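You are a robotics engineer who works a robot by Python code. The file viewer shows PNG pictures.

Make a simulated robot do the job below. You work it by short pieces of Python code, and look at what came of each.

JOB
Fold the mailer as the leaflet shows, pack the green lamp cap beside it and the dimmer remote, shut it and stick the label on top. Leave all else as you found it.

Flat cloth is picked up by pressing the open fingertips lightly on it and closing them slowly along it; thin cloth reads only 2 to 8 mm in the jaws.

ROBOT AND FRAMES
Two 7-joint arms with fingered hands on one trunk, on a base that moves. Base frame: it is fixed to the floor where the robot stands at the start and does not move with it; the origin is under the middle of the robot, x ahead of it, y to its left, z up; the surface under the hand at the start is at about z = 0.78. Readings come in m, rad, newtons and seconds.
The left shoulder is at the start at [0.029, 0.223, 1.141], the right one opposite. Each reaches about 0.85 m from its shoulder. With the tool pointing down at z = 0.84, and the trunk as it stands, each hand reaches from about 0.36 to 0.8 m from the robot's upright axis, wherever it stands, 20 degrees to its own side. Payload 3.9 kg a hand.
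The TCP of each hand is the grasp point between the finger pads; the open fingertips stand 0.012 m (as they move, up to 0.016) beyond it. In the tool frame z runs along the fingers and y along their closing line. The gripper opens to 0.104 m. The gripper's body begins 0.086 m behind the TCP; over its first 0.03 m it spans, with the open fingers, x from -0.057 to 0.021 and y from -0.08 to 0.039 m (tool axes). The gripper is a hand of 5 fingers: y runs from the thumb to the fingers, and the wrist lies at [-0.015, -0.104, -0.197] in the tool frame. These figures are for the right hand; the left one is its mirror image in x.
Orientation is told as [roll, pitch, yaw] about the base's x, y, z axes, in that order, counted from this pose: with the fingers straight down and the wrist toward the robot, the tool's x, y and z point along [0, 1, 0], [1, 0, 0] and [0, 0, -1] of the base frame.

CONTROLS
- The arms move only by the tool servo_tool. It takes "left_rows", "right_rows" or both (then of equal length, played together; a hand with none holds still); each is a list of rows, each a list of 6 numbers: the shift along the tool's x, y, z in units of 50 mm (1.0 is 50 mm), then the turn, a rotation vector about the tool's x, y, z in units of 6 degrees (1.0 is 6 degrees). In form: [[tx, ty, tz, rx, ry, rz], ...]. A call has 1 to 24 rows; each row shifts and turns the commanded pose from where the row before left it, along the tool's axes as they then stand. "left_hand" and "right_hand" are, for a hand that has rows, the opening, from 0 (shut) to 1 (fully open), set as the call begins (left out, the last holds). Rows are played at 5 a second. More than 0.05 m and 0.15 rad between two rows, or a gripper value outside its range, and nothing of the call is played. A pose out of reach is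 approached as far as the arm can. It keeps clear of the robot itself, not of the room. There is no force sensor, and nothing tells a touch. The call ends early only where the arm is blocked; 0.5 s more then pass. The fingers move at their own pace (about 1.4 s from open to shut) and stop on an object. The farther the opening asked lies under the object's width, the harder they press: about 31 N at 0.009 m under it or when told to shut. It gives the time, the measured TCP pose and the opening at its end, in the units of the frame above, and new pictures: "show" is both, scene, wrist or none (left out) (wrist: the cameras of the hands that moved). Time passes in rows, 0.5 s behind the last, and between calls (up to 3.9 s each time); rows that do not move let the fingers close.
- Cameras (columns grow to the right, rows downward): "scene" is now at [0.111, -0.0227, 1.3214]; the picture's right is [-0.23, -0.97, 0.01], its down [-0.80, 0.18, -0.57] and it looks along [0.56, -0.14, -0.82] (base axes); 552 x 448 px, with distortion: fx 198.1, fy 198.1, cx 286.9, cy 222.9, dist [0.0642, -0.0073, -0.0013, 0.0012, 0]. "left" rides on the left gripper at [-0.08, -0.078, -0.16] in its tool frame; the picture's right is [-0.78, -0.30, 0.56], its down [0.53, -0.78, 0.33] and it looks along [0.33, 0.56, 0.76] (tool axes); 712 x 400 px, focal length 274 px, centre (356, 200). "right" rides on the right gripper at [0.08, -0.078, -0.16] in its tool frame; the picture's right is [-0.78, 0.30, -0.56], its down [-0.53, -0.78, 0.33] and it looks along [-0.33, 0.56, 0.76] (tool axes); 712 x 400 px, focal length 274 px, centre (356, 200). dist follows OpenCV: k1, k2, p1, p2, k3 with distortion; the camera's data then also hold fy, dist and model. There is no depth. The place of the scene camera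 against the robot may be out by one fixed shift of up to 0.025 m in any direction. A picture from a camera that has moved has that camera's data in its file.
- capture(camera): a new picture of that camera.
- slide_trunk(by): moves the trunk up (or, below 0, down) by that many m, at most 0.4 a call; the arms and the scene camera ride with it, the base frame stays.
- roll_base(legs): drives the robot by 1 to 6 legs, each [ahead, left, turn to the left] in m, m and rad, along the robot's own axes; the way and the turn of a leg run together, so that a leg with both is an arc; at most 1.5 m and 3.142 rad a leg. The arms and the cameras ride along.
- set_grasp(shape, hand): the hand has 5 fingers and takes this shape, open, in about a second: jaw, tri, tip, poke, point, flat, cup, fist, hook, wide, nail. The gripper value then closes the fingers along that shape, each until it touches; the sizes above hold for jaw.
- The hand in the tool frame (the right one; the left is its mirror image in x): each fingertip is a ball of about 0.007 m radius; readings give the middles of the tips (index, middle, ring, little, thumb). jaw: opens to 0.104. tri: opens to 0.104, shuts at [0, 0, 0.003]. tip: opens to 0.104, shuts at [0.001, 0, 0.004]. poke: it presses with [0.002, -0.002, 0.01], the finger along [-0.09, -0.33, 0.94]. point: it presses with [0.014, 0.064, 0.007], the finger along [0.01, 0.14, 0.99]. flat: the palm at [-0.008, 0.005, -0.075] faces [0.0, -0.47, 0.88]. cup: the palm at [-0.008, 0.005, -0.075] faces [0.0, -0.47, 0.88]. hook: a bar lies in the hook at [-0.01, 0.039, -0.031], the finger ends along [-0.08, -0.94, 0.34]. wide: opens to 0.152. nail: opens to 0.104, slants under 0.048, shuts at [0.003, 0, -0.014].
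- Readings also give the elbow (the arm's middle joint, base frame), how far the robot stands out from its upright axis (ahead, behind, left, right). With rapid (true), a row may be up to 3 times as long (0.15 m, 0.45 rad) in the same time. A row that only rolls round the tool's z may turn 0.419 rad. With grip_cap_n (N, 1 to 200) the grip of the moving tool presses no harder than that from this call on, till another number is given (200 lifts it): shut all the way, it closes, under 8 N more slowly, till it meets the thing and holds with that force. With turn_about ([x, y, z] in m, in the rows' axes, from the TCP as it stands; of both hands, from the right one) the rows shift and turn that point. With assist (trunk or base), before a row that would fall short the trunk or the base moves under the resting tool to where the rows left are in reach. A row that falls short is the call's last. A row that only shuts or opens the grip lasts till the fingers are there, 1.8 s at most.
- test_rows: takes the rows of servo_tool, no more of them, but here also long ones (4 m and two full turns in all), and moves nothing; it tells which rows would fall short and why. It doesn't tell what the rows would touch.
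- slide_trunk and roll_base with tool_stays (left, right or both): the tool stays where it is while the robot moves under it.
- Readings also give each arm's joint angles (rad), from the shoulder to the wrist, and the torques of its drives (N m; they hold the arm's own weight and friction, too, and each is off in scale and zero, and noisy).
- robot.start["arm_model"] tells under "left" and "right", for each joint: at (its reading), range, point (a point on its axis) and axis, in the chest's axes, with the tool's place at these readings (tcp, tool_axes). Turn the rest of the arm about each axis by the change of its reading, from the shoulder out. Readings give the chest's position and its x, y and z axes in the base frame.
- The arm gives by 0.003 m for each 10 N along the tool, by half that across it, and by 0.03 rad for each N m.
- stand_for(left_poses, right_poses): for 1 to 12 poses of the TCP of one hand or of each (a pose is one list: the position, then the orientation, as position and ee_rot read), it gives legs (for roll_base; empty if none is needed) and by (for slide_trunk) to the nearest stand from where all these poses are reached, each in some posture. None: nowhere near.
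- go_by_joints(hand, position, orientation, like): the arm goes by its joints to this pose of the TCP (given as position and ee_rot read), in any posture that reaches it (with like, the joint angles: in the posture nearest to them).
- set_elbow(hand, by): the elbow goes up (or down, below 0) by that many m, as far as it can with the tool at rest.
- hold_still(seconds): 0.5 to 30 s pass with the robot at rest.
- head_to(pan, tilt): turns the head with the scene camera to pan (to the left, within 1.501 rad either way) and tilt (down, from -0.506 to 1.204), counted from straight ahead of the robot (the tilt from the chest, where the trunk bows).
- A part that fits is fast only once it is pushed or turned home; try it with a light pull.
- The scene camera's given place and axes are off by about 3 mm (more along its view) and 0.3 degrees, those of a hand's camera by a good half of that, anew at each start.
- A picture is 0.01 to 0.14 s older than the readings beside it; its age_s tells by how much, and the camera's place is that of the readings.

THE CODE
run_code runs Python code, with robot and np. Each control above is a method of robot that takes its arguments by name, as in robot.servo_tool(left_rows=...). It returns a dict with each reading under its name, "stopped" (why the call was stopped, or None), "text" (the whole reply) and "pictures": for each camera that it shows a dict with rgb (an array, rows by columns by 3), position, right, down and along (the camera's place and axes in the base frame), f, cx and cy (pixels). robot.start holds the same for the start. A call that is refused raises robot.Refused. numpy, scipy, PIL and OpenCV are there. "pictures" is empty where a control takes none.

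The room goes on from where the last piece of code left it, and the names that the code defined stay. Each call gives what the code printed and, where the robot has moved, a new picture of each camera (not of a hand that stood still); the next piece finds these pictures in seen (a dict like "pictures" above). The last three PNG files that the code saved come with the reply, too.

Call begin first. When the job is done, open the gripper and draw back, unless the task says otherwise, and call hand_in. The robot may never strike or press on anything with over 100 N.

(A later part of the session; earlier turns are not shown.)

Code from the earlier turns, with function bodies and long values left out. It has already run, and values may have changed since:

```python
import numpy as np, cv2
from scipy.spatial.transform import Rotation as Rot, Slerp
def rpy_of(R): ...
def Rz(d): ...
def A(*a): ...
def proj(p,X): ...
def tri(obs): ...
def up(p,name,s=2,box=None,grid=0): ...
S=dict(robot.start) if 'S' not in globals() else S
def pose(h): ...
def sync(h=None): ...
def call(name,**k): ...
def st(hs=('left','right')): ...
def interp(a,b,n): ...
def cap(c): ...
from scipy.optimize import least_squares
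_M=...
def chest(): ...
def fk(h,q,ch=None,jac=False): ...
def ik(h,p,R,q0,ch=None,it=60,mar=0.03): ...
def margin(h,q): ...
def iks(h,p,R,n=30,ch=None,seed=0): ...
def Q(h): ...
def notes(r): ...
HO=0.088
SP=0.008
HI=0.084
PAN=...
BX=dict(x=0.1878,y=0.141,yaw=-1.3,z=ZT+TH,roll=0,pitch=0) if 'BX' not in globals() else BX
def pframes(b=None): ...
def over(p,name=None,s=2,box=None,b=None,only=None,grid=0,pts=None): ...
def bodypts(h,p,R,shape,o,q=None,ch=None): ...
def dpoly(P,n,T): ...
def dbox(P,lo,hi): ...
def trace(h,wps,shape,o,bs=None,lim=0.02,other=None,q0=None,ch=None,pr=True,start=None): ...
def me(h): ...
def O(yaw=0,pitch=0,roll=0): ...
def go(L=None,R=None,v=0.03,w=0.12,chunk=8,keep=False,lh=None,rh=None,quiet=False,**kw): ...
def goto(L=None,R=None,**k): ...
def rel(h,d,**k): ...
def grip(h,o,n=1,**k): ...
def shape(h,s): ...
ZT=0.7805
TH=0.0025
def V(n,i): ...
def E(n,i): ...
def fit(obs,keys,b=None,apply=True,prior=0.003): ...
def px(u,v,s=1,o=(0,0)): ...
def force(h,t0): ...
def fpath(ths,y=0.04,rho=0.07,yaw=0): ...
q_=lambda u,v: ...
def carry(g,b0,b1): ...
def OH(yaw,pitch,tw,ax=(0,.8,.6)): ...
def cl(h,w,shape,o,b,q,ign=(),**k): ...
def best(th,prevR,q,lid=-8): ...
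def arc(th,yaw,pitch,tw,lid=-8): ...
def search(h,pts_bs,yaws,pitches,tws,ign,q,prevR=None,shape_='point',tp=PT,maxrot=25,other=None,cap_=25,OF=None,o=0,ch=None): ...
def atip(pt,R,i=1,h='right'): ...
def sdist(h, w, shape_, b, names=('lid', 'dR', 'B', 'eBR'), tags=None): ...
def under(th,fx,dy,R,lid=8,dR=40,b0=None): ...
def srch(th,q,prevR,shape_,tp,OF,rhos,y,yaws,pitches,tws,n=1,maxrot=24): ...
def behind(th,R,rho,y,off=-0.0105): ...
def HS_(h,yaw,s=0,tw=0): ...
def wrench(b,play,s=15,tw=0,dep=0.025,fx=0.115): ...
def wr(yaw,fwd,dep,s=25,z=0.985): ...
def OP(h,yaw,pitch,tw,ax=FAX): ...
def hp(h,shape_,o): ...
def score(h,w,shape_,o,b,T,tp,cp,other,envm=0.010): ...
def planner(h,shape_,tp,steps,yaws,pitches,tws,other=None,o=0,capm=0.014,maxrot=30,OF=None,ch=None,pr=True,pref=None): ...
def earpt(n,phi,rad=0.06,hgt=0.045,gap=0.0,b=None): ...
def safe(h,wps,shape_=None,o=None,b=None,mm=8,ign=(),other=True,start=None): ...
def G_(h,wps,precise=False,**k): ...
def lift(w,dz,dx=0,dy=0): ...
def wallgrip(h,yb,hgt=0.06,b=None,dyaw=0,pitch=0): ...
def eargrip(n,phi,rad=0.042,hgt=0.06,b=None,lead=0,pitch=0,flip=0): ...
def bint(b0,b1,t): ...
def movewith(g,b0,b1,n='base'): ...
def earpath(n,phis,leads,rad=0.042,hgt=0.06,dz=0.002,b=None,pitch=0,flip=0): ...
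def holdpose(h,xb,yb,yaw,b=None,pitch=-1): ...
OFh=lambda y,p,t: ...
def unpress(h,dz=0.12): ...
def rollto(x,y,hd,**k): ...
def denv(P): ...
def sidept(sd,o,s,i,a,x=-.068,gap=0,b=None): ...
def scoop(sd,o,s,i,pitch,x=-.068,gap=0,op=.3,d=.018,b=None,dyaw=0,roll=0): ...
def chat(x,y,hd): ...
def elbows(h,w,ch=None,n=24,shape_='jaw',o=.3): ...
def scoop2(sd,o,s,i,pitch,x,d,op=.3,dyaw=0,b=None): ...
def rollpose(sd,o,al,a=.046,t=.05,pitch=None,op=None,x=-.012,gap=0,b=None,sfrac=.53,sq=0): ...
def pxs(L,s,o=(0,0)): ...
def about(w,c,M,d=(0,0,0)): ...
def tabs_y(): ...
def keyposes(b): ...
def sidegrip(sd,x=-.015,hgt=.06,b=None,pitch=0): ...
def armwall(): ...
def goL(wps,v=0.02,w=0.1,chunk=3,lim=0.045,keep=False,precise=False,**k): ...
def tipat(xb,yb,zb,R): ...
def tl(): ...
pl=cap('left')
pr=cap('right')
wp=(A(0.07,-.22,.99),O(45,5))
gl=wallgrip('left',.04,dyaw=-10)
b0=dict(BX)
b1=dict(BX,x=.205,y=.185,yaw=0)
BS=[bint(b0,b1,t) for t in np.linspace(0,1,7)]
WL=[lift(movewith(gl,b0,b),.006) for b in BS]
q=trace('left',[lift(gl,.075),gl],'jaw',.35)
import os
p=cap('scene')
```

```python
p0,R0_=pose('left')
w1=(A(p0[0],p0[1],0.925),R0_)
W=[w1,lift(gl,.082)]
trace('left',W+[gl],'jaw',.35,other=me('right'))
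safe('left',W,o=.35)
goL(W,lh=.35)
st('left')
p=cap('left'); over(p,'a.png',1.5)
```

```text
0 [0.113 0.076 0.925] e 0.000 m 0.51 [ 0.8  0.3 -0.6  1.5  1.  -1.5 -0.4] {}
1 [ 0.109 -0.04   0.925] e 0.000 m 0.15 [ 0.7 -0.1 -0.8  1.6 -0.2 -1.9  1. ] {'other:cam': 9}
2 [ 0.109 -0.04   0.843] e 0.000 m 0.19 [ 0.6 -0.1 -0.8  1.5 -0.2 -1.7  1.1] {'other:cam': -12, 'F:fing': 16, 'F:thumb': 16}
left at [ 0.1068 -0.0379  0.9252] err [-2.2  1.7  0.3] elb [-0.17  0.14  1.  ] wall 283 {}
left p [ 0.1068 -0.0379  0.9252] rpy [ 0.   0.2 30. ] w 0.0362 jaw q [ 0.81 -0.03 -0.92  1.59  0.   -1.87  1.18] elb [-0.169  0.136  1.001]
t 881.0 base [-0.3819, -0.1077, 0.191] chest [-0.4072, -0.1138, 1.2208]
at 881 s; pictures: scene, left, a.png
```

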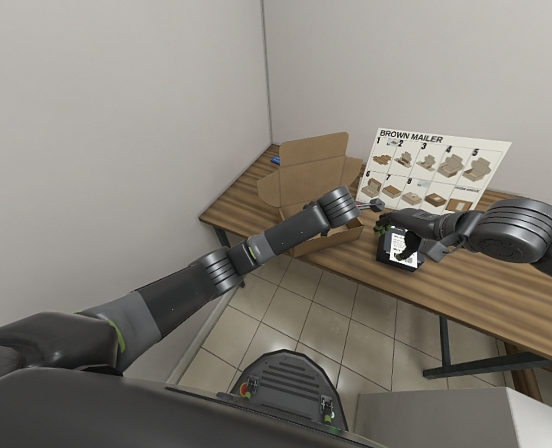

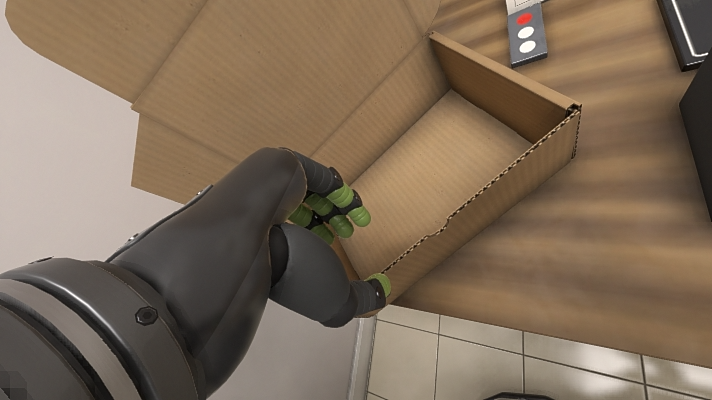

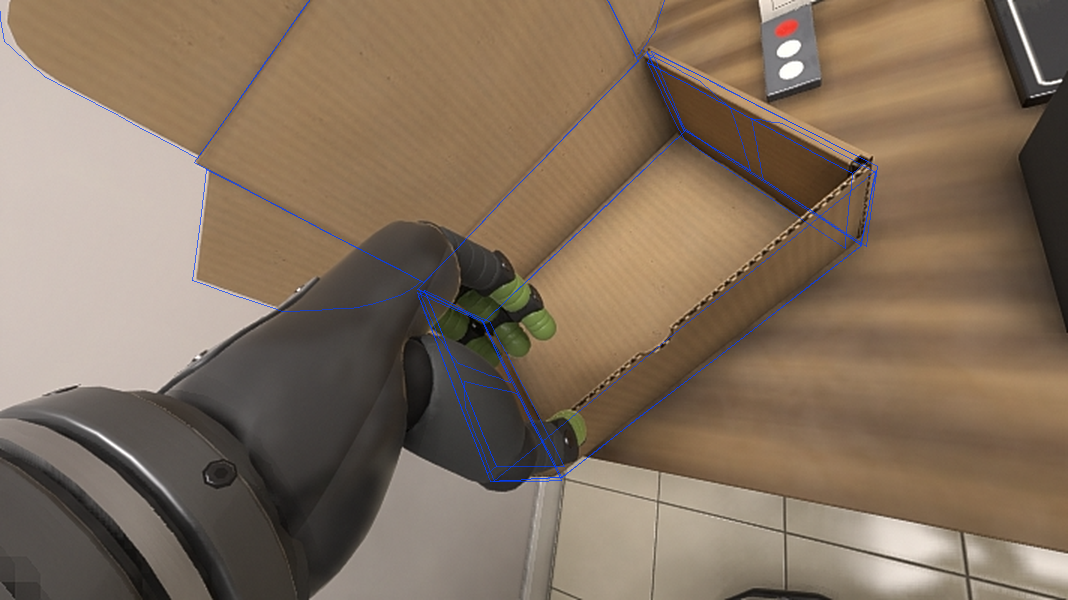

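```python
W=[(A(0.09,-0.31,1.0),O(35,5))]
trace('right',W,'jaw',.6,other=me('left'))
safe('right',W); go(R=W)
safe('left',[gl],o=.35)
goL([gl],precise=True)
grip('left',0,3,grip_cap_n=28)
st()
p=cap('left'); over(p,'a.png',1.5)
```

```text
0 [ 0.09 -0.31  1.  ] e 0.000 m 0.32 [ 1.4  1.4 -1.4  2.2  1.2 -0.8  0.5] {}
right at [ 0.0933 -0.3116  0.9976] err [ 3.3 -1.6 -2.4] [ 0.2  0.  -0. ] w 0.0637 elb [-0.19 -0.62  1.2 ] 
left at [ 0.1082 -0.041   0.8428] err [-0.8 -1.4 -0.1] elb [-0.19  0.14  0.97] wall 283 {}
left p [ 0.1086 -0.0412  0.8429] rpy [-0.6 -0.3 30.3] w 0.0 jaw q [ 0.7  -0.01 -0.99  1.46 -0.06 -1.66  1.26] elb [-0.196  0.137  0.976]
right p [ 0.0932 -0.3117  0.9975] rpy [ 0.2 -5.2 35.1] w 0.0637 jaw q [ 1.33  1.4  -1.41  2.15  1.19 -0.83  0.45] elb [-0.193 -0.62   1.205]
t 887.6 base [-0.3819, -0.1077, 0.191] chest [-0.4078, -0.1136, 1.2209]
at 888 s; pictures: scene, right, left, a.png
```

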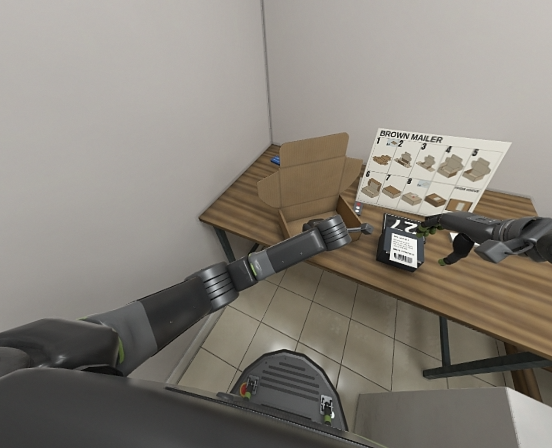

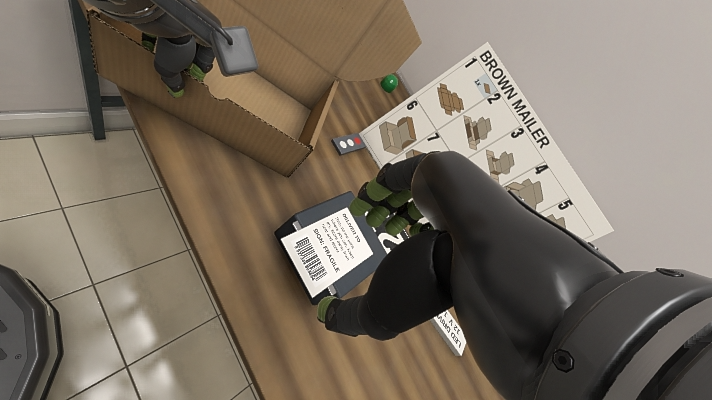

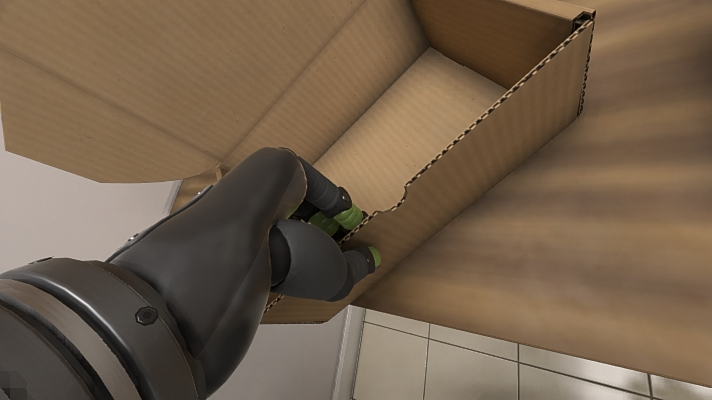

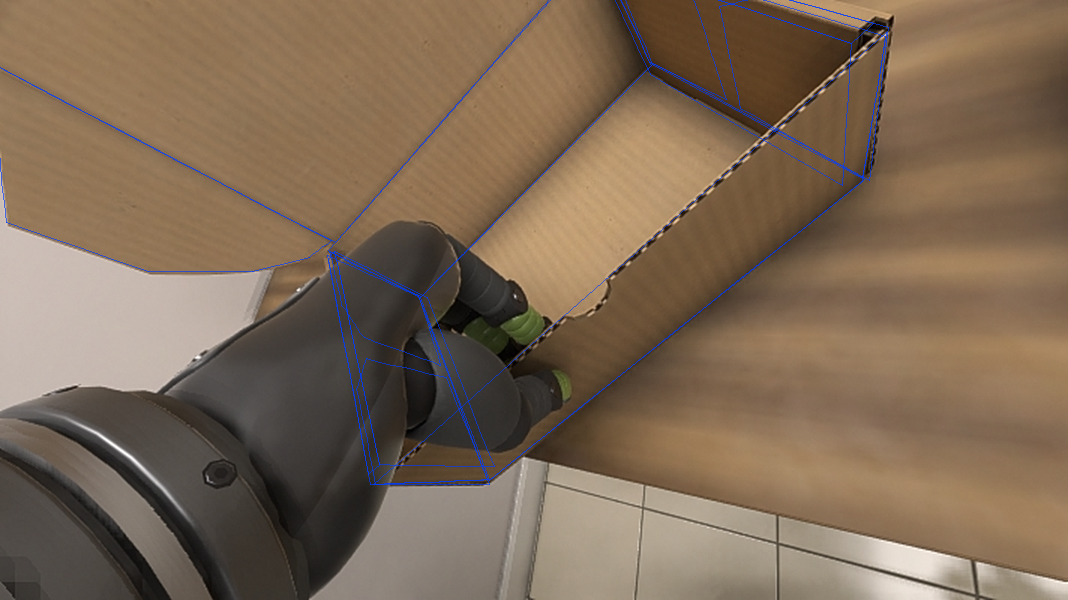

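```python
goL(WL,v=.012,w=.05)
st('left')
p=cap('left'); over(p,'a.png',1.5,b=b1)
p=cap('scene'); over(p,'b.png',3,(130,100,430,330),b=b1)
```

```text
left at [0.1087 0.05   0.854 ] err [2.8 1.2 5.1] [ 0.5  0.2 -0.2] w 0.0 elb [-0.22  0.22  0.98] 
left at [0.1094 0.0817 0.8515] err [ 3.2 -0.3  2.6] [ 0.4  0.1 -0.1] w 0.0 elb [-0.23  0.26  0.98] 
left at [0.1118 0.1139 0.8509] err [ 4.6 -1.4  2. ] [ 0.5  0.1 -0.1] w 0.0 elb [-0.24  0.28  1.  ] 
left at [0.1133 0.1486 0.8517] err [4.5 0.2 2.8] [ 0.6 -0.  -0. ] w 0.0 elb [-0.25  0.31  1.  ] 
left at [0.1162 0.1807 0.852 ] err [ 5.1 -0.7  3.1] [ 0.3  0.  -0. ] w 0.0 elb [-0.26  0.32  1.02] 
left at [0.1183 0.2147 0.852 ] err [3.9 0.6 3.1] [ 0.4  0.1 -0. ] w 0.0 elb [-0.27  0.34  1.03] 
left at [0.1196 0.2269 0.8506] err [4.2 1.9 1.7] [0.4 0.1 0.1] w 0.0 elb [-0.27  0.35  1.04] 
left at [0.1196 0.2269 0.8506] err [4.2 1.9 1.7] elb [-0.27  0.35  1.04] wall 73 {}
left p [0.1196 0.2269 0.8506] rpy [ 0.3  0.1 -9.9] w 0.0 jaw q [ 0.73  0.7  -0.79  1.52  0.82 -1.03  0.2 ] elb [-0.274  0.346  1.036]
t 897.5 base [-0.3819, -0.1077, 0.191] chest [-0.4065, -0.1126, 1.2212]
at 897 s; pictures: scene, left, a.png, b.png
```

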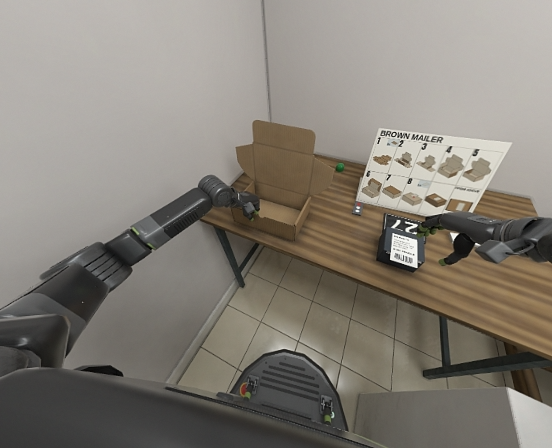

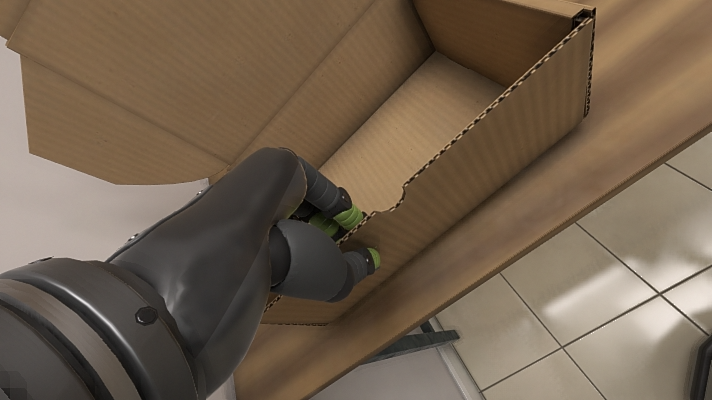

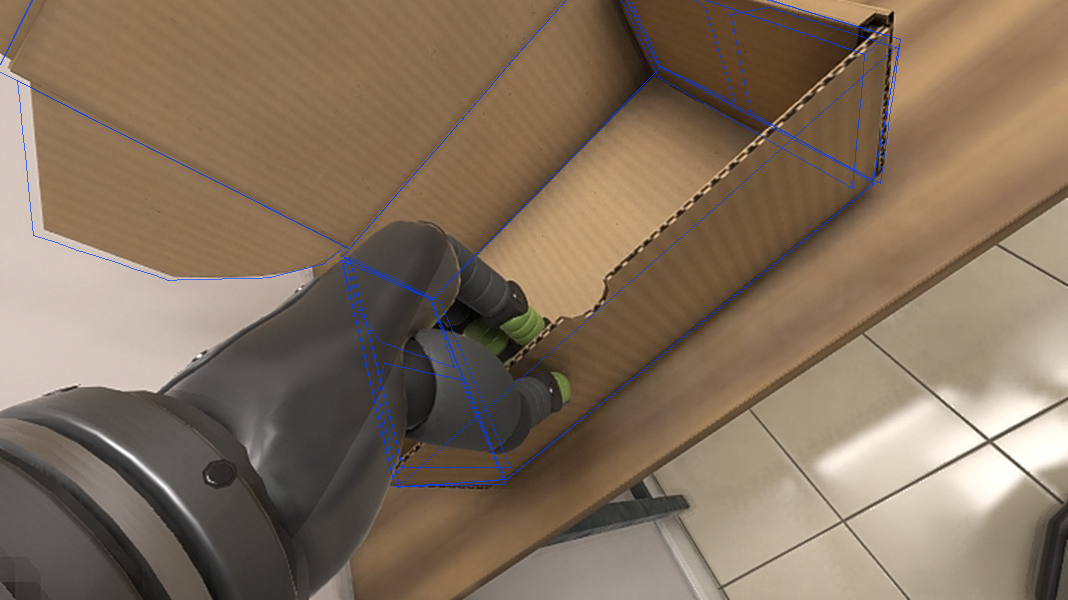

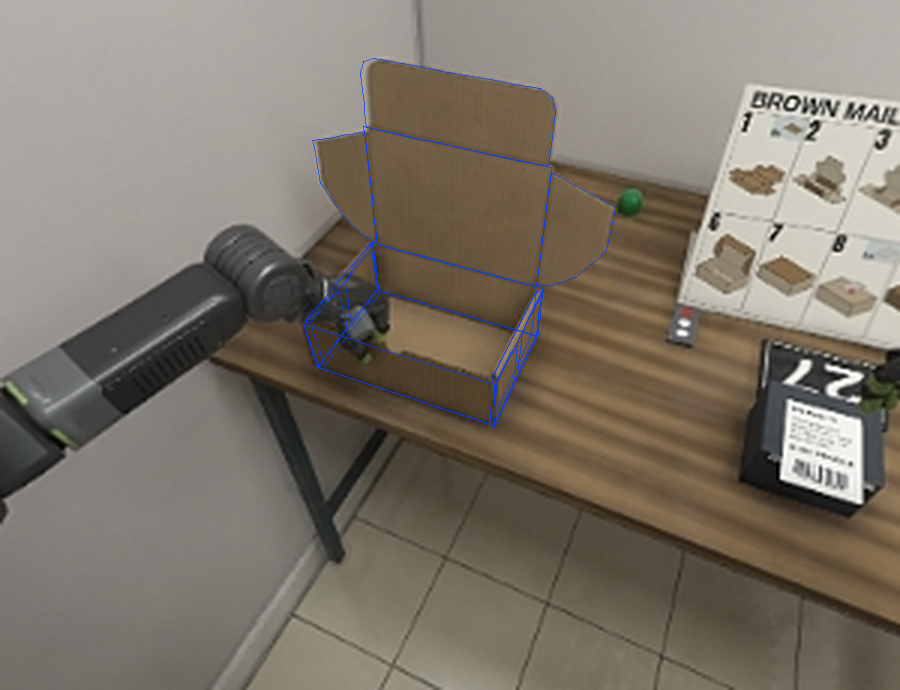

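```python
p0,R_=pose('left')
goL([(A(p0[0],p0[1],0.8432),R_)],v=.004)
grip('left',.35,2)
p0,R_=pose('left')
goL([(p0+A(0,0,.085),R_)],v=.02)
BX.update(x=.208,y=.186,yaw=0)
pl=cap('left'); over(pl,'a.png',1.5)
ps=cap('scene'); over(ps,'b.png',3,(130,100,430,330))
print(os.listdir('pics')[:50], len(os.listdir('pics')))
```

```text
left at [0.1178 0.2255 0.8456] err [-1.8 -1.4  2.4] elb [-0.27  0.34  1.03] wall 74 {}
left at [0.1191 0.2268 0.9291] err [ 2.3  0.8 -0.1] elb [-0.26  0.36  1.06] wall 59 {}
['213_right.png', '147_right.json', '813_left.json', '222_right.json', '220_scene.json', '001_scene.png', '221_right.png', '088_left.png', '438_right.json', '257_scene.png', '609_left.json', '374_scene.json', '513_scene.png', '162_left.png', '636_left.json', '297_scene.json', '960_left.png', '577_scene.json', '747_left.png', '366_scene.json', '802_left.png', '479_scene.png', '843_left.json', '567_left.json', '727_right.png', '941_right.png', '905_left.png', '015_scene.json', '352_right.json', '878_scene.json', '299_scene.png', '527_right.json', '385_left.json', '053_scene.png', '283_right.json', '571_scene.png', '289_left.json', '345_right.png', '295_right.json', '577_scene.png', '905_scene.json', '001_right.png', '104_right.json', '771_left.png', '419_left.png', '184_left.json', '460_right.json', '750_left.png', '843_right.png', '248_scene.png'] 1334
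at 902 s; pictures: scene, left, a.png, b.png
```

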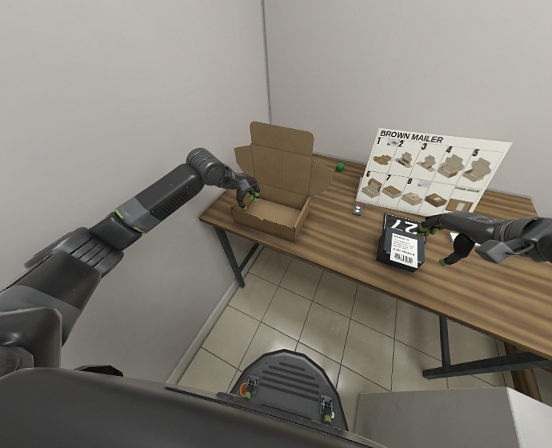

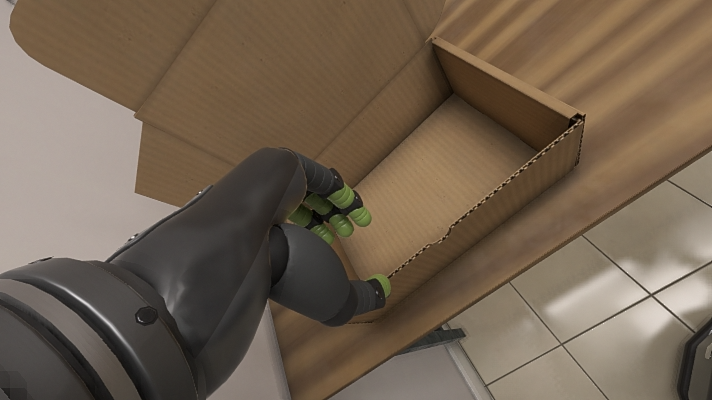

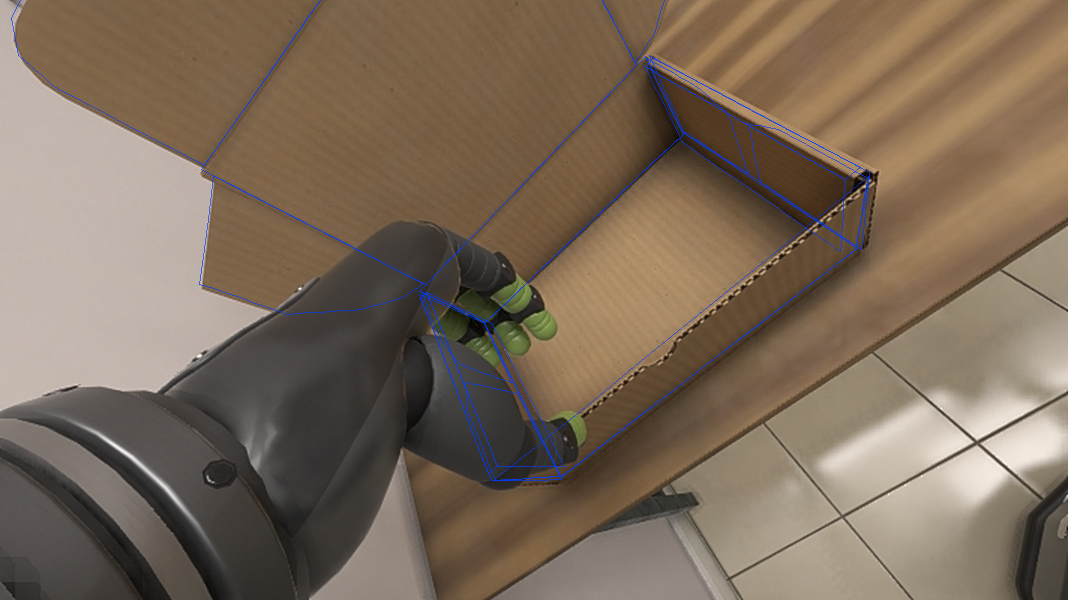

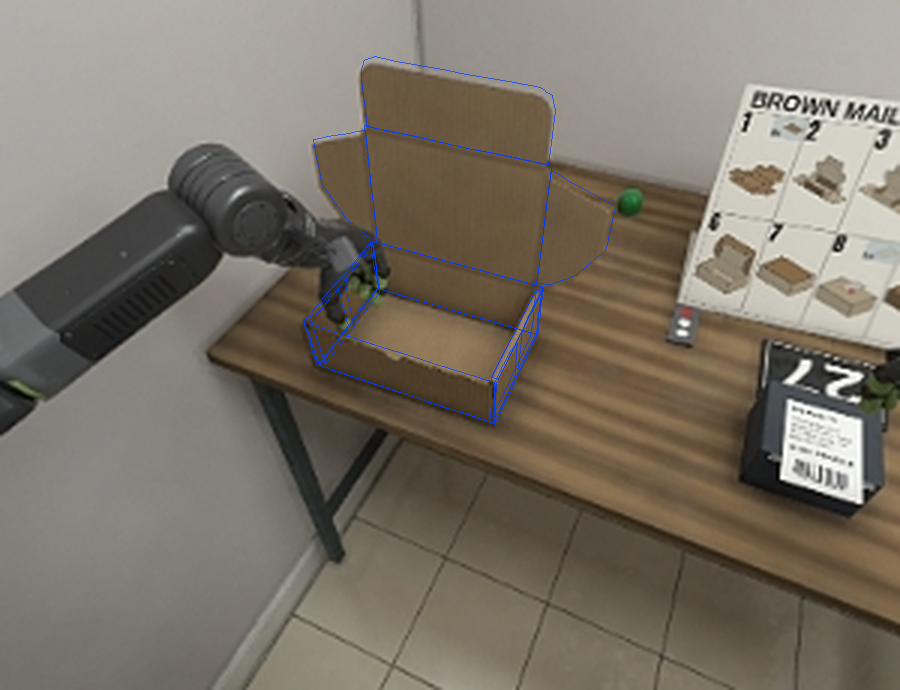

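```python
obs=[(pl,V('F',1),px(877,177,1.5)),(pl,V('F',0),px(866,246,1.5)),(pl,E('F',1),px(590,409,1.5)),(pl,E('F',1),px(790,241,1.5)),(pl,V('lid',2),px(203,168,1.5)),(pl,V('B',1),px(648,57,1.5)),(pl,V('dL',4),px(204,286,1.5))]
fit(obs,['x','y','yaw','lid','F'])
print(S['stands out'],S['trunk travel left (down, up)'],S['chest axes'])
CAP=A(.658,.001,.797)
for base in [(-.25,-.05,.2),(-.2,-.05,.2),(-.2,0,.2),(-.16,-.03,.3),(-.2,-.03,.35),(-.15,0,.2)]:
    ch=chat(*base); out=[]
    for yaw in (0,20,40):
        for pit in (10,20,30,40):
            R=O(yaw,pit); sol=elbows('right',(CAP,R),ch,n=8) if False else iks('right',CAP,R,n=6,ch=ch)
            if sol: out.append((yaw,pit,round(sol[0][0],2)))
    print(base,out)
```

```text
fit {'x': 0.2037, 'y': 0.1839, 'yaw': 0.6, 'lid': -2.8, 'F': 88.8} res px [2.1 1.6 0.  1.3 0.3 0.4 1.7]
[0.623, 0.345, 0.514, 0.612] [-0.335, 0.056] [[0.9816, 0.1903, -0.0135], [-0.1904, 0.9817, 0.0006], [0.0134, 0.002, 0.9999]]
(-0.25, -0.05, 0.2) []
(-0.2, -0.05, 0.2) []
(-0.2, 0, 0.2) []
(-0.16, -0.03, 0.3) []
(-0.2, -0.03, 0.35) []
(-0.15, 0, 0.2) []
at 902 s; pictures: none, as the robot has not moved
```

```python
print(robot.start['chest position'],robot.start['chest axes'],robot.start['trunk travel left (down, up)'],robot.start['stands out'])
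print(_M['right']['pt'],_M['right']['rg'])
for yaw in (0,25):
  for pit in (15,30,45):
    r=robot.stand_for(right_poses=[list(map(float,np.r_[CAP,rpy_of(O(yaw,pit))]))])
    print(yaw,pit,{k:v for k,v in r.items() if k in('legs','by')} , r['text'][:200] if pit==15 and yaw==0 else '')
import json,glob
seenc={}
for f in sorted(glob.glob('pics/*_scene.json')):
    try:
        j=json.load(open(f)); z=round(j['position'][2],2)
        seenc.setdefault(z,f)
    except Exception as e: pass
print(seenc)
```

```text
[-0.0109, -0.0017, 1.1438] [[0.9978, 0.0001, -0.0661], [0.0, 1.0, 0.0011], [0.0661, -0.0011, 0.9978]] [-0.258, 0.133] [0.605, 0.39, 0.372, 0.575]
[[ 0.039  -0.1523  0.0007]
 [ 0.039  -0.2218  0.0008]
 [ 0.0502 -0.3038  0.0538]
 [ 0.0962 -0.4923  0.1777]
 [ 0.1695 -0.4334  0.1471]
 [ 0.2909 -0.2883  0.0665]
 [ 0.3269 -0.2884  0.0249]] [[-1.1519  2.9671]
 [-0.4014  2.5656]
 [-2.5656  2.5656]
 [ 0.0349  2.5133]
 [-2.8623  2.8623]
 [-2.0071  2.0071]
 [-3.002   3.002 ]]
0 15 {'legs': [[0.375, 0.15, 0.0]], 'by': -0.1} legs: [[0.375, 0.15, 0.0]]
by: -0.1
0 30 {'legs': [[0.225, 0.075, 0.0]], 'by': -0.3} 
0 45 {'legs': [[0.225, 0.0, 0.0]], 'by': -0.3} 
25 15 {'legs': [[0.45, 0.075, 0.0]], 'by': 0.0} 
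25 30 {'legs': [[0.3, 0.0, 0.0]], 'by': -0.2} 
25 45 {'legs': [[0.225, 0.0, 0.0]], 'by': -0.3} 
{1.32: 'pics/000_scene.json', 1.35: 'pics/002_scene.json', 1.3: 'pics/004_scene.json', 1.41: 'pics/033_scene.json', 1.44: 'pics/040_scene.json', 1.42: 'pics/065_scene.json'}
at 902 s; pictures: scene
```

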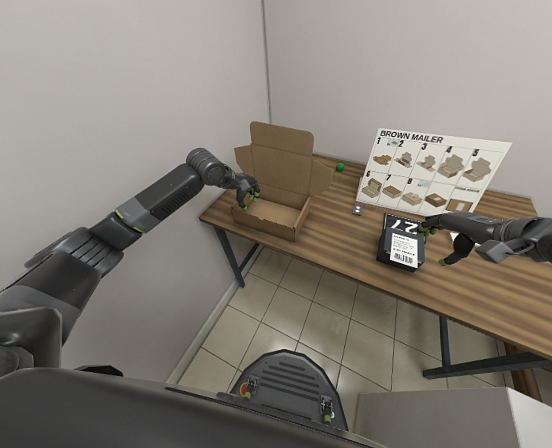

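```python
C0=(np.array(robot.start['chest position']),Rot.from_matrix(np.array(robot.start['chest axes'],float).T).as_matrix())
def chat0(x,y,hd):
    Z=Rz(np.degrees(hd)); return A(x,y,0)+Z@C0[0],Z@C0[1]
print(robot.start['robot x, y, heading'],robot.start['left_position'],np.degrees(robot.start['left_ee_rot']),robot.start['left_joint angles'],robot.start['left_elbow'])
for base in [(-.1,-.02,.3),(-.1,0.03,.3),(-.12,0.0,.5),(-.06,0.0,.3),(-.08,0.0,.45),(-.05,0.03,.15)]:
    ch=chat0(*base); out=[]
    for yaw in (0,20,40):
        for pit in (0,8,15,25):
            sol=iks('right',CAP,O(yaw,pit),n=5,ch=ch)
            if sol: out.append((yaw,pit,round(sol[0][0],2))); break
    print(base,out)
```

```text
[0.0027, 0.0001, -0.002] [0.5289, 0.0867, 0.9324] [0.1146 0.0573 0.    ] [0.946, 0.281, -0.693, 1.845, 0.377, -1.834, 0.761] [0.283, 0.3005, 0.9559]
(-0.1, -0.02, 0.3) [(0, 0, 0.45), (20, 0, 0.21), (40, 0, 0.21)]
(-0.1, 0.03, 0.3) [(0, 0, 0.3), (20, 0, 0.2), (40, 0, 0.39)]
(-0.12, 0.0, 0.5) [(0, 0, 0.23), (20, 0, 0.33), (40, 0, 0.29)]
(-0.06, 0.0, 0.3) [(0, 0, 0.18), (20, 0, 0.07), (40, 0, 0.21)]
(-0.08, 0.0, 0.45) [(0, 0, 0.09), (20, 0, 0.2), (40, 0, 0.24)]
(-0.05, 0.03, 0.15) [(0, 0, 0.23), (20, 0, 0.05), (40, 0, 0.29)]
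at 902 s; pictures: none, as the robot has not moved
```

```python
def tobase(w,b_from,b_to,dz=0):
    Z0=Rz(np.degrees(b_from[2])); Z1=Rz(np.degrees(b_to[2])); M=Z1@Z0.T
    return A(b_to[0],b_to[1],dz)+M@(w[0]-A(b_from[0],b_from[1],0)),M@w[1]
def bodyclear(h,q,ch,shape_='jaw',o=.3,b=None):
    p,R,_=fk(h,q,ch); P,r,t=bodypts(h,p,R,shape_,o,q,ch); T=pframes(b)
    ds={n:(dpoly(P,n,T)-r).min() for n in ('F','lid','tuck','dL','dR','oL','oR','B')}; ds.update({n:(d-r).min() for n,d in denv(P).items()})
    l=(P-ch[0])@ch[1]; m=t!='upper'
    ds['self']=min((dbox(l[m],(-.15,-.17,-.45),(.13,.17,.1))-r[m]).min(),(np.linalg.norm(l[m]-A(.05,0,.2),axis=1)-r[m]-.13).min())
    n=min(ds,key=ds.get); return ds[n],n
B0=tuple(S['robot x, y, heading']); B1=(-.1,-.02,.3); ch1=chat0(*B1); chm=chat0(*(np.array(B0)+B1)/2); chn=chest()
rng=np.random.default_rng(0); res=[]
for k in range(500):
    pr=A(rng.uniform(.2,.42),rng.uniform(-.05,.3),rng.uniform(1.0,1.4)); yaw=rng.uniform(-90,0); pit=rng.uniform(0,100)
    w=tobase((pr,O(yaw,pit)),(0,0,0),B0); q=Q('left'); cur=pose('left'); ok=True; mw=9
    for p,R in interp(cur,w,8):
        q,e=ik('left',p,R,q,it=20)
        if e>2e-3: ok=False; break
        mw=min(mw,.484-fk('left',q)[2][3][1]-.065)
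    if not ok or margin('left',q)<.15: continue
    c=min([bodyclear('left',q,c_) for c_ in (ch1,chm,chn)])
    res.append((round(c[0],3),c[1],round(mw,3),pr.round(2),round(yaw),round(pit),q.round(1)))
res.sort(key=lambda x:-min(x[0],x[2]))
for r in res[:10]: print(r)
```

```text
(np.float64(0.058), 'wallL', np.float64(0.058), array([ 0.41, -0.03,  1.31]), -47, 13, array([ 1.6,  0.2, -0.7,  1.8,  1.2, -1.7,  0.5]))
(np.float64(0.081), 'wallL', np.float64(0.058), array([ 0.42, -0.03,  1.37]), -65, 8, array([ 1.8,  0.2, -0.6,  1.4,  1.5, -1.8,  0.2]))
(np.float64(0.041), 'oL', np.float64(0.041), array([ 0.38, -0.05,  1.34]), -87, 73, array([ 1. ,  0.3, -0.4,  2. ,  1.8, -0.7, -0.4]))
(np.float64(0.039), 'wallL', np.float64(0.051), array([0.35, 0.02, 1.38]), -57, 11, array([ 1.8,  0.3, -0.6,  1.7,  1.6, -1.8,  0.5]))
(np.float64(0.042), 'oL', np.float64(0.034), array([ 0.34, -0.04,  1.29]), -89, 76, array([ 0.7,  0.4, -0.4,  2.2,  1.9, -0.6, -0.5]))
(np.float64(0.032), 'wallL', np.float64(0.041), array([ 0.35, -0.05,  1.31]), -89, 62, array([ 1. ,  0.4, -0.5,  2. ,  1.8, -0.9, -0.3]))
(np.float64(0.031), 'tuck', np.float64(0.03), array([0.4 , 0.03, 1.25]), -82, 83, array([ 0.5,  0.4, -0.2,  2. ,  2.2, -0.8, -1. ]))
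(np.float64(0.03), 'wallL', np.float64(0.055), array([ 0.4 , -0.  ,  1.34]), -53, 19, array([ 1.6,  0.3, -0.6,  1.8,  1.3, -1.7,  0.5]))
(np.float64(0.029), 'wallL', np.float64(0.05), array([ 0.4 , -0.02,  1.39]), -74, 33, array([ 1.6,  0.3, -0.5,  1.7,  1.6, -1.4,  0.1]))
(np.float64(0.035), 'tuck', np.float64(0.028), array([0.42, 0.15, 1.18]), -26, 91, array([-0.1,  0.3, -0.1,  2.3, -0.2,  0.1,  0.7]))
at 902 s; pictures: none, as the robot has not moved
```

```python
wl=tobase((A(.42,-.03,1.37),O(-65,8)),(0,0,0),B0)
p0,R_=pose('left')
Wl=[(A(.09,.1,1.03),O(-15,3)),wl]
trace('left',Wl,'jaw',.35,other=me('right'))
safe('left',Wl)
goL(Wl,v=.035,w=.12,chunk=4)
st('left')
for c_ in (chn,chm,ch1): print(bodyclear('left',Q('left'),c_),bodyclear('right',Q('right'),c_,o=.6))
```

```text
0 [0.09 0.1  1.03] e 0.000 m 0.53 [ 1.   0.6 -0.8  1.9  0.8 -1.5  0.5] {}
1 [ 0.036 -0.057  1.37 ] e 0.000 m 0.21 [ 1.8  0.1 -0.6  1.4  1.4 -1.8  0.2] {}
left at [ 0.0329 -0.0564  1.3707] err [-3.3  1.   0.7] elb [-0.12  0.23  1.31] wall 193 {}
left p [ 0.0329 -0.0564  1.3707] rpy [  0.   -8.1 -54.4] w 0.0353 jaw q [ 1.83  0.21 -0.74  1.41  1.57 -1.69  0.16] elb [-0.116  0.229  1.312]
t 907.9 base [-0.3819, -0.1077, 0.191] chest [-0.407, -0.1142, 1.2197]
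(np.float64(0.12718183740086142), 'self') (np.float64(0.12244250964436842), 'block')
(np.float64(0.1271818374008612), 'self') (np.float64(0.01752946094897457), 'block')
(np.float64(0.0665953726430143), 'wallL') (np.float64(0.0462930180068596), 'leaflet')
at 908 s; pictures: scene, left
```

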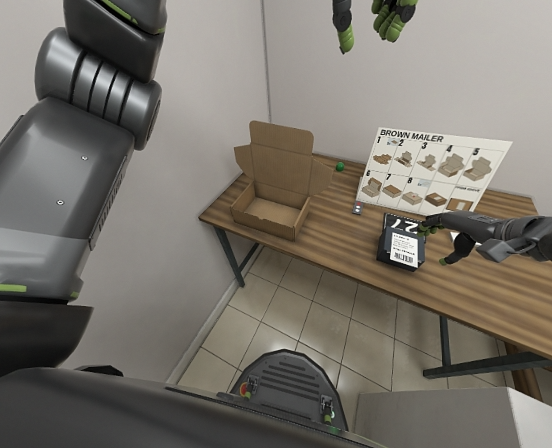

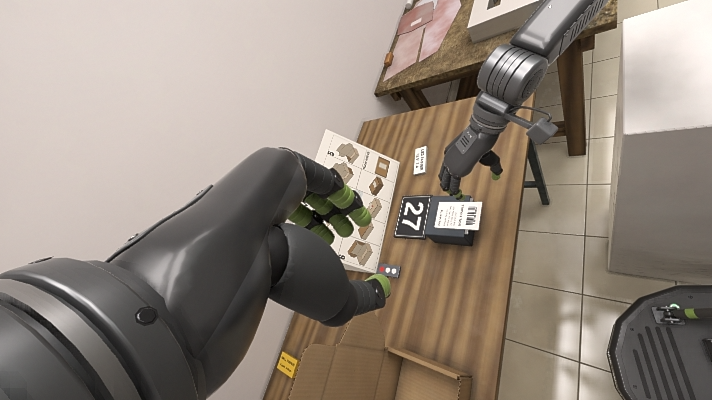

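```python
wr_=tobase((A(.38,-.16,1.10),O(25,3)),B1,B0)
print(wr_[0])
safe('right',[wr_]); go(R=[wr_],rh=.6)
st('right')
for c_ in (chn,chm,ch1): print(bodyclear('right',Q('right'),c_,o=.6))
```

```text
[ 0.08   -0.2991  1.1   ]
right at [ 0.0815 -0.2995  1.098 ] err [ 1.5 -0.4 -2. ] [-0.   0.3 -0.2] w 0.0637 elb [-0.16 -0.61  1.23] 
right p [ 0.0815 -0.2995  1.098 ] rpy [ 0.1 -2.8 18.5] w 0.0637 jaw q [ 1.59  1.3  -1.32  2.24  1.23 -1.29  0.84] elb [-0.164 -0.606  1.226]
t 909.3 base [-0.3819, -0.1077, 0.191] chest [-0.4071, -0.1136, 1.2217]
(np.float64(0.18094744041032707), 'self')
(np.float64(0.11773941646701788), 'block')
(np.float64(0.10181945161321142), 'leaflet')
at 909 s; pictures: scene, right
```

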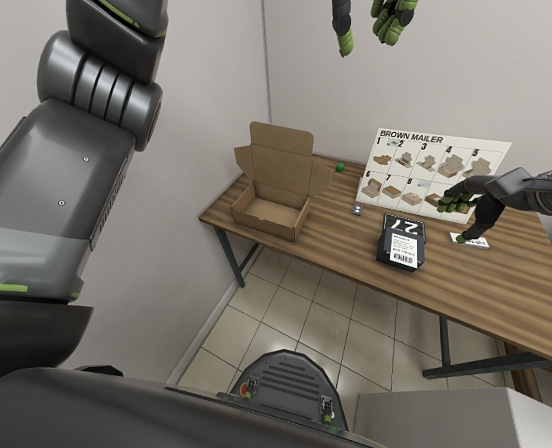

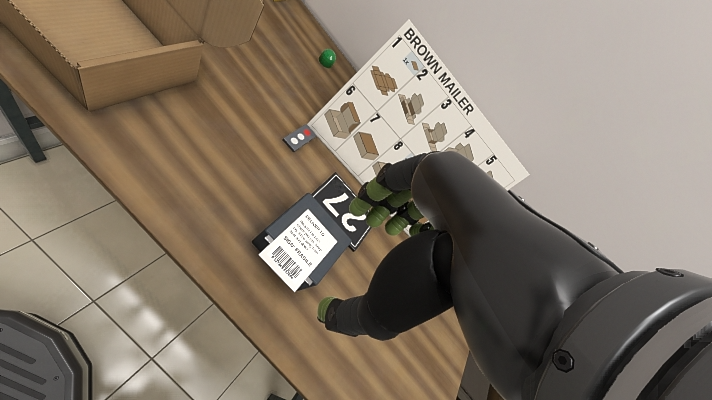

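```python
pA=seen['right']
rollto(*B1)
st(); print(bodyclear('left',Q('left'),chest()),bodyclear('right',Q('right'),chest(),o=.6))
r=call('slide_trunk',by=-0.077); print(notes(r))
sync(); st(); print(bodyclear('left',Q('left'),chest()),bodyclear('right',Q('right'),chest(),o=.6))
```

```text
[] [-0.1015, -0.0155, 0.305]
left p [0.3085 0.0787 1.3707] rpy [ -0.2  -8.1 -48. ] w 0.0353 jaw q [ 1.83  0.21 -0.74  1.41  1.57 -1.69  0.16] elb [0.125 0.344 1.315]
right p [ 0.3829 -0.1568  1.0973] rpy [ 0.1 -2.7 24.9] w 0.0637 jaw q [ 1.59  1.3  -1.32  2.24  1.23 -1.29  0.84] elb [ 0.175 -0.491  1.225]
t 912.6 base [-0.1015, -0.0155, 0.305] chest [-0.1221, -0.0271, 1.2216]
(np.float64(0.06959117524474956), 'wallL') (np.float64(0.1570551145008186), 'leaflet')
[]
left p [0.3065 0.078  1.2951] rpy [ -0.1  -8.2 -48. ] w 0.0353 jaw q [ 1.83  0.14 -0.59  1.45  1.48 -1.81  0.21] elb [0.154 0.329 1.219]
right p [ 0.3822 -0.1568  1.0218] rpy [ 0.1 -2.8 24.9] w 0.0637 jaw q [ 1.19  1.26 -0.77  2.29  1.2  -1.46  0.8 ] elb [ 0.191 -0.485  1.107]
t 914.2 base [-0.1014, -0.0155, 0.305] chest [-0.1086, -0.0224, 1.1429]
(np.float64(0.08224323407319561), 'wallL') (np.float64(0.12185385934194978), 'leaflet')
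at 914 s; pictures: scene, right, left
```

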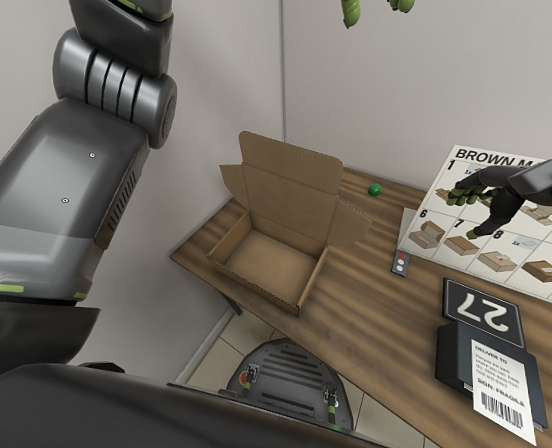

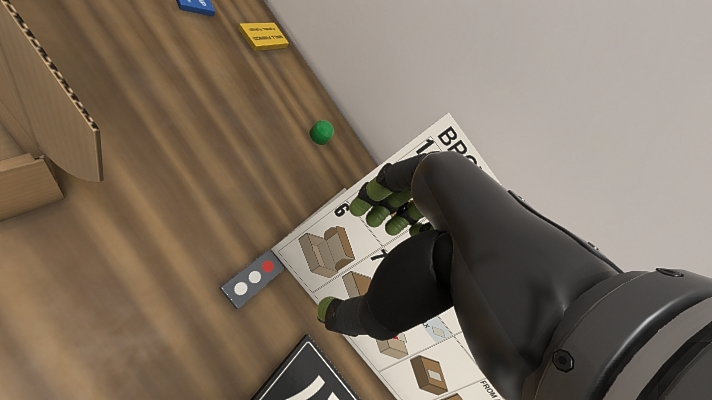

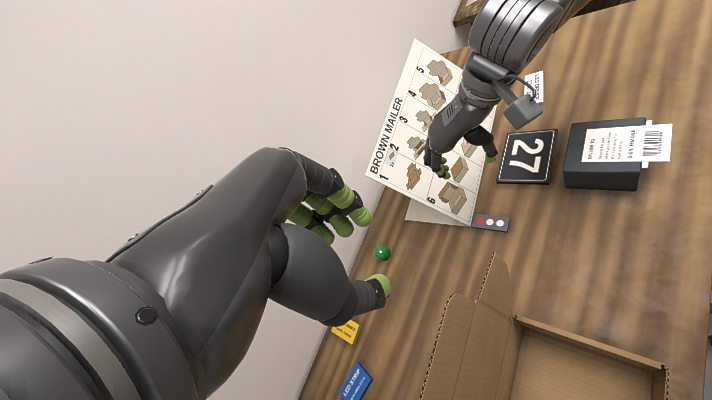

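```python
pB=seen['right']; pC=seen['left']
def gblob(p,uv,r=25):
    u,v=map(int,uv); im=p['rgb'][v-r:v+r,u-r:u+r].astype(int)
    m=(im[...,1]>im[...,0]+15)&(im[...,1]>im[...,2]+5); ys,xs=np.nonzero(m); return (xs.mean()+u-r,ys.mean()+v-r),m.sum()
oa,ob,oc=gblob(pA,(328,58)),gblob(pB,(321,132)),gblob(pC,(382,253),14)
print(oa,ob,oc,tri([(pA,oa[0]),(pB,ob[0]),(pC,oc[0])]))
W=[(A(.47,-.05,1.02),O(15,3)),(A(.6,-.01,.90),O(5,3))]
trace('right',W,'jaw',.7,other=me('left'),lim=.04)
trace('right',W+[(A(.658,0,.795),O(0,0))],'jaw',.7,other=me('left'),lim=.04)
```

```text
((np.float64(327.6), np.float64(57.618181818181824)), np.int64(220)) ((np.float64(321.81009615384613), np.float64(131.61298076923077)), np.int64(416)) ((np.float64(381.87005649717514), np.float64(252.18644067796612)), np.int64(177)) (array([ 0.658 , -0.0007,  0.7983]), [0.0008, 0.0025, 0.0018])
0 [ 0.47 -0.05  1.02] e 0.000 m 0.27 [ 1.3  0.8 -0.9  1.9  0.9 -1.6  0.9] {}
1 [ 0.6  -0.01  0.9 ] e 0.000 m 0.39 [ 1.3  0.5 -1.1  1.3  0.6 -1.3  0.9] {'leaflet:fing': 37, 'leaflet:palm': 35}
0 [ 0.47 -0.05  1.02] e 0.000 m 0.27 [ 1.3  0.8 -0.9  1.9  0.9 -1.6  0.9] {}
1 [ 0.6  -0.01  0.9 ] e 0.000 m 0.39 [ 1.3  0.5 -1.1  1.3  0.6 -1.3  0.9] {'leaflet:fing': 37, 'leaflet:palm': 35}
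2 [0.658 0.    0.795] e 0.000 m 0.56 [ 1.3  0.2 -1.1  0.6  0.6 -1.   0.8] {'table:fing': 4, 'table:thumb': 5, 'wallB:fing': 31}
at 914 s; pictures: none, as the robot has not moved
```

```python
safe('right',W,o=.7); goto(R=W,rh=.7,chunk=5)
st('right'); print(bodyclear('right',Q('right'),chest(),o=.7))
pD=cap('right'); uv=proj(pD,A(.658,0,.797))[0]; print(uv)
u,v=map(int,uv); up(pD,'a.png',8,(u-50,v-50,u+50,v+50),grid=10)
u,v=322,132; up(pB,'b.png',12,(u-30,v-30,u+30,v+30),grid=10)
```

```text
right at [ 0.6019 -0.0113  0.8983] err [ 1.9 -1.3 -1.7] [0.1 0.  0.2] w 0.0754 elb [ 0.3  -0.27  1.03] 
right p [ 0.6018 -0.0089  0.8991] rpy [ 0.2 -2.9  4.8] w 0.0754 jaw q [ 1.24  0.48 -1.04  1.29  0.6  -1.33  0.89] elb [ 0.302 -0.268  1.038]
t 920.1 base [-0.1015, -0.0155, 0.305] chest [-0.107, -0.0215, 1.1441]
(np.float64(0.05466330670258018), 'leaflet')
[311.2778 225.8666]
at 920 s; pictures: scene, right, a.png, b.png
```

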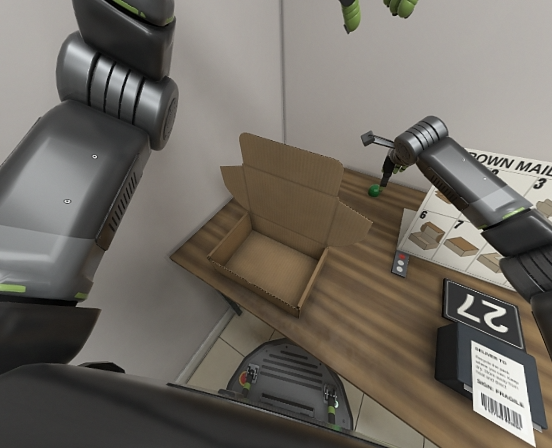

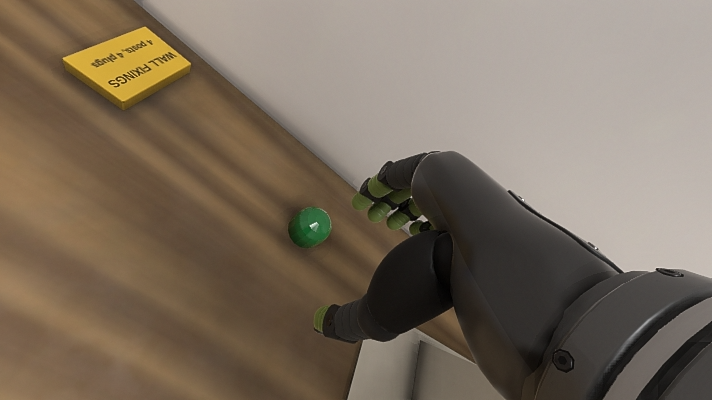

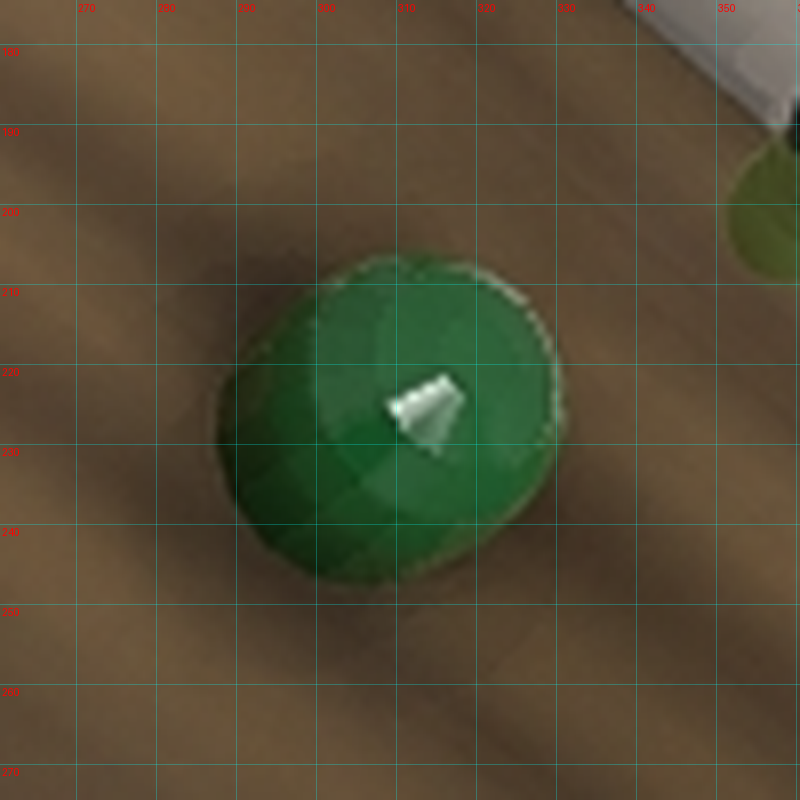

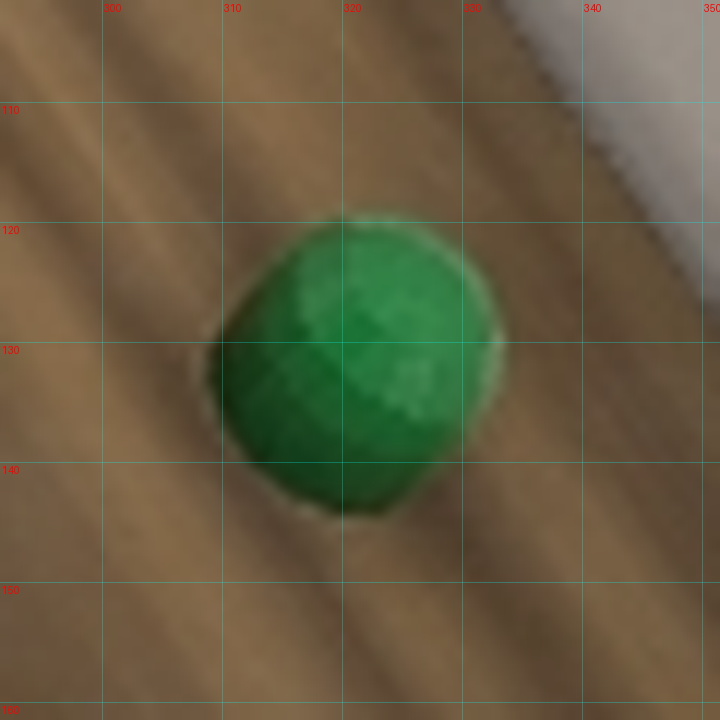

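```python
oD=[(287.5,228),(290,220),(298,211),(308,206),(320,208),(328,215),(331,224),(327,235),(318,243),(306,247.5),(296,244),(290,237)]
oB=[(308.7,131),(312,125.5),(320,119.3),(328,121),(333.5,129),(331,137),(322,144.3),(314,141.5)]
def capf(x):
    cx,cy,r,h1,h2=x; out=[]
    th=np.linspace(0,2*np.pi,60); prof=[(r,0),(r,h1)]+[(r*np.cos(a),h1+h2*np.sin(a)) for a in np.linspace(0,np.pi/2,10)]
    P=np.array([(cx+a*np.cos(t),cy+a*np.sin(t),ZT+z) for a,z in prof for t in th])
    for p,o in ((pD,oD),(pB,oB)):
        H=cv2.convexHull(proj(p,P).astype(np.float32)*100)
        out+=[cv2.pointPolygonTest(H,(float(u*100),float(v*100)),True)/100 for u,v in o]
    return out
s=least_squares(capf,[.658,0,.022,.012,.022],diff_step=1e-3,x_scale=.001,method='lm'); print(s.x,np.round(s.fun,1))
shape('right','tri'); grip('right',.7,1)
print(S['right_fingertips'],S['right_width'])
```

```text
[0.6586 0.0006 0.0205 0.0184 0.0203] [ 0.2  0.7 -0.3 -0.2  0.3  0.  -0.3  0.4 -0.2 -0.2  0.1  0.3 -0.5 -0.5 -0.3  0.1 -0.2  0.2  0.1 -0.2]
[[0.0091, 0.043, 0.0044], [-0.0089, 0.0438, 0.0031], [-0.0251, -0.0064, -0.0558], [-0.0356, -0.008, -0.0615], [0.0001, -0.0437, 0.004]] 0.0718
at 922 s; pictures: scene, right
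```

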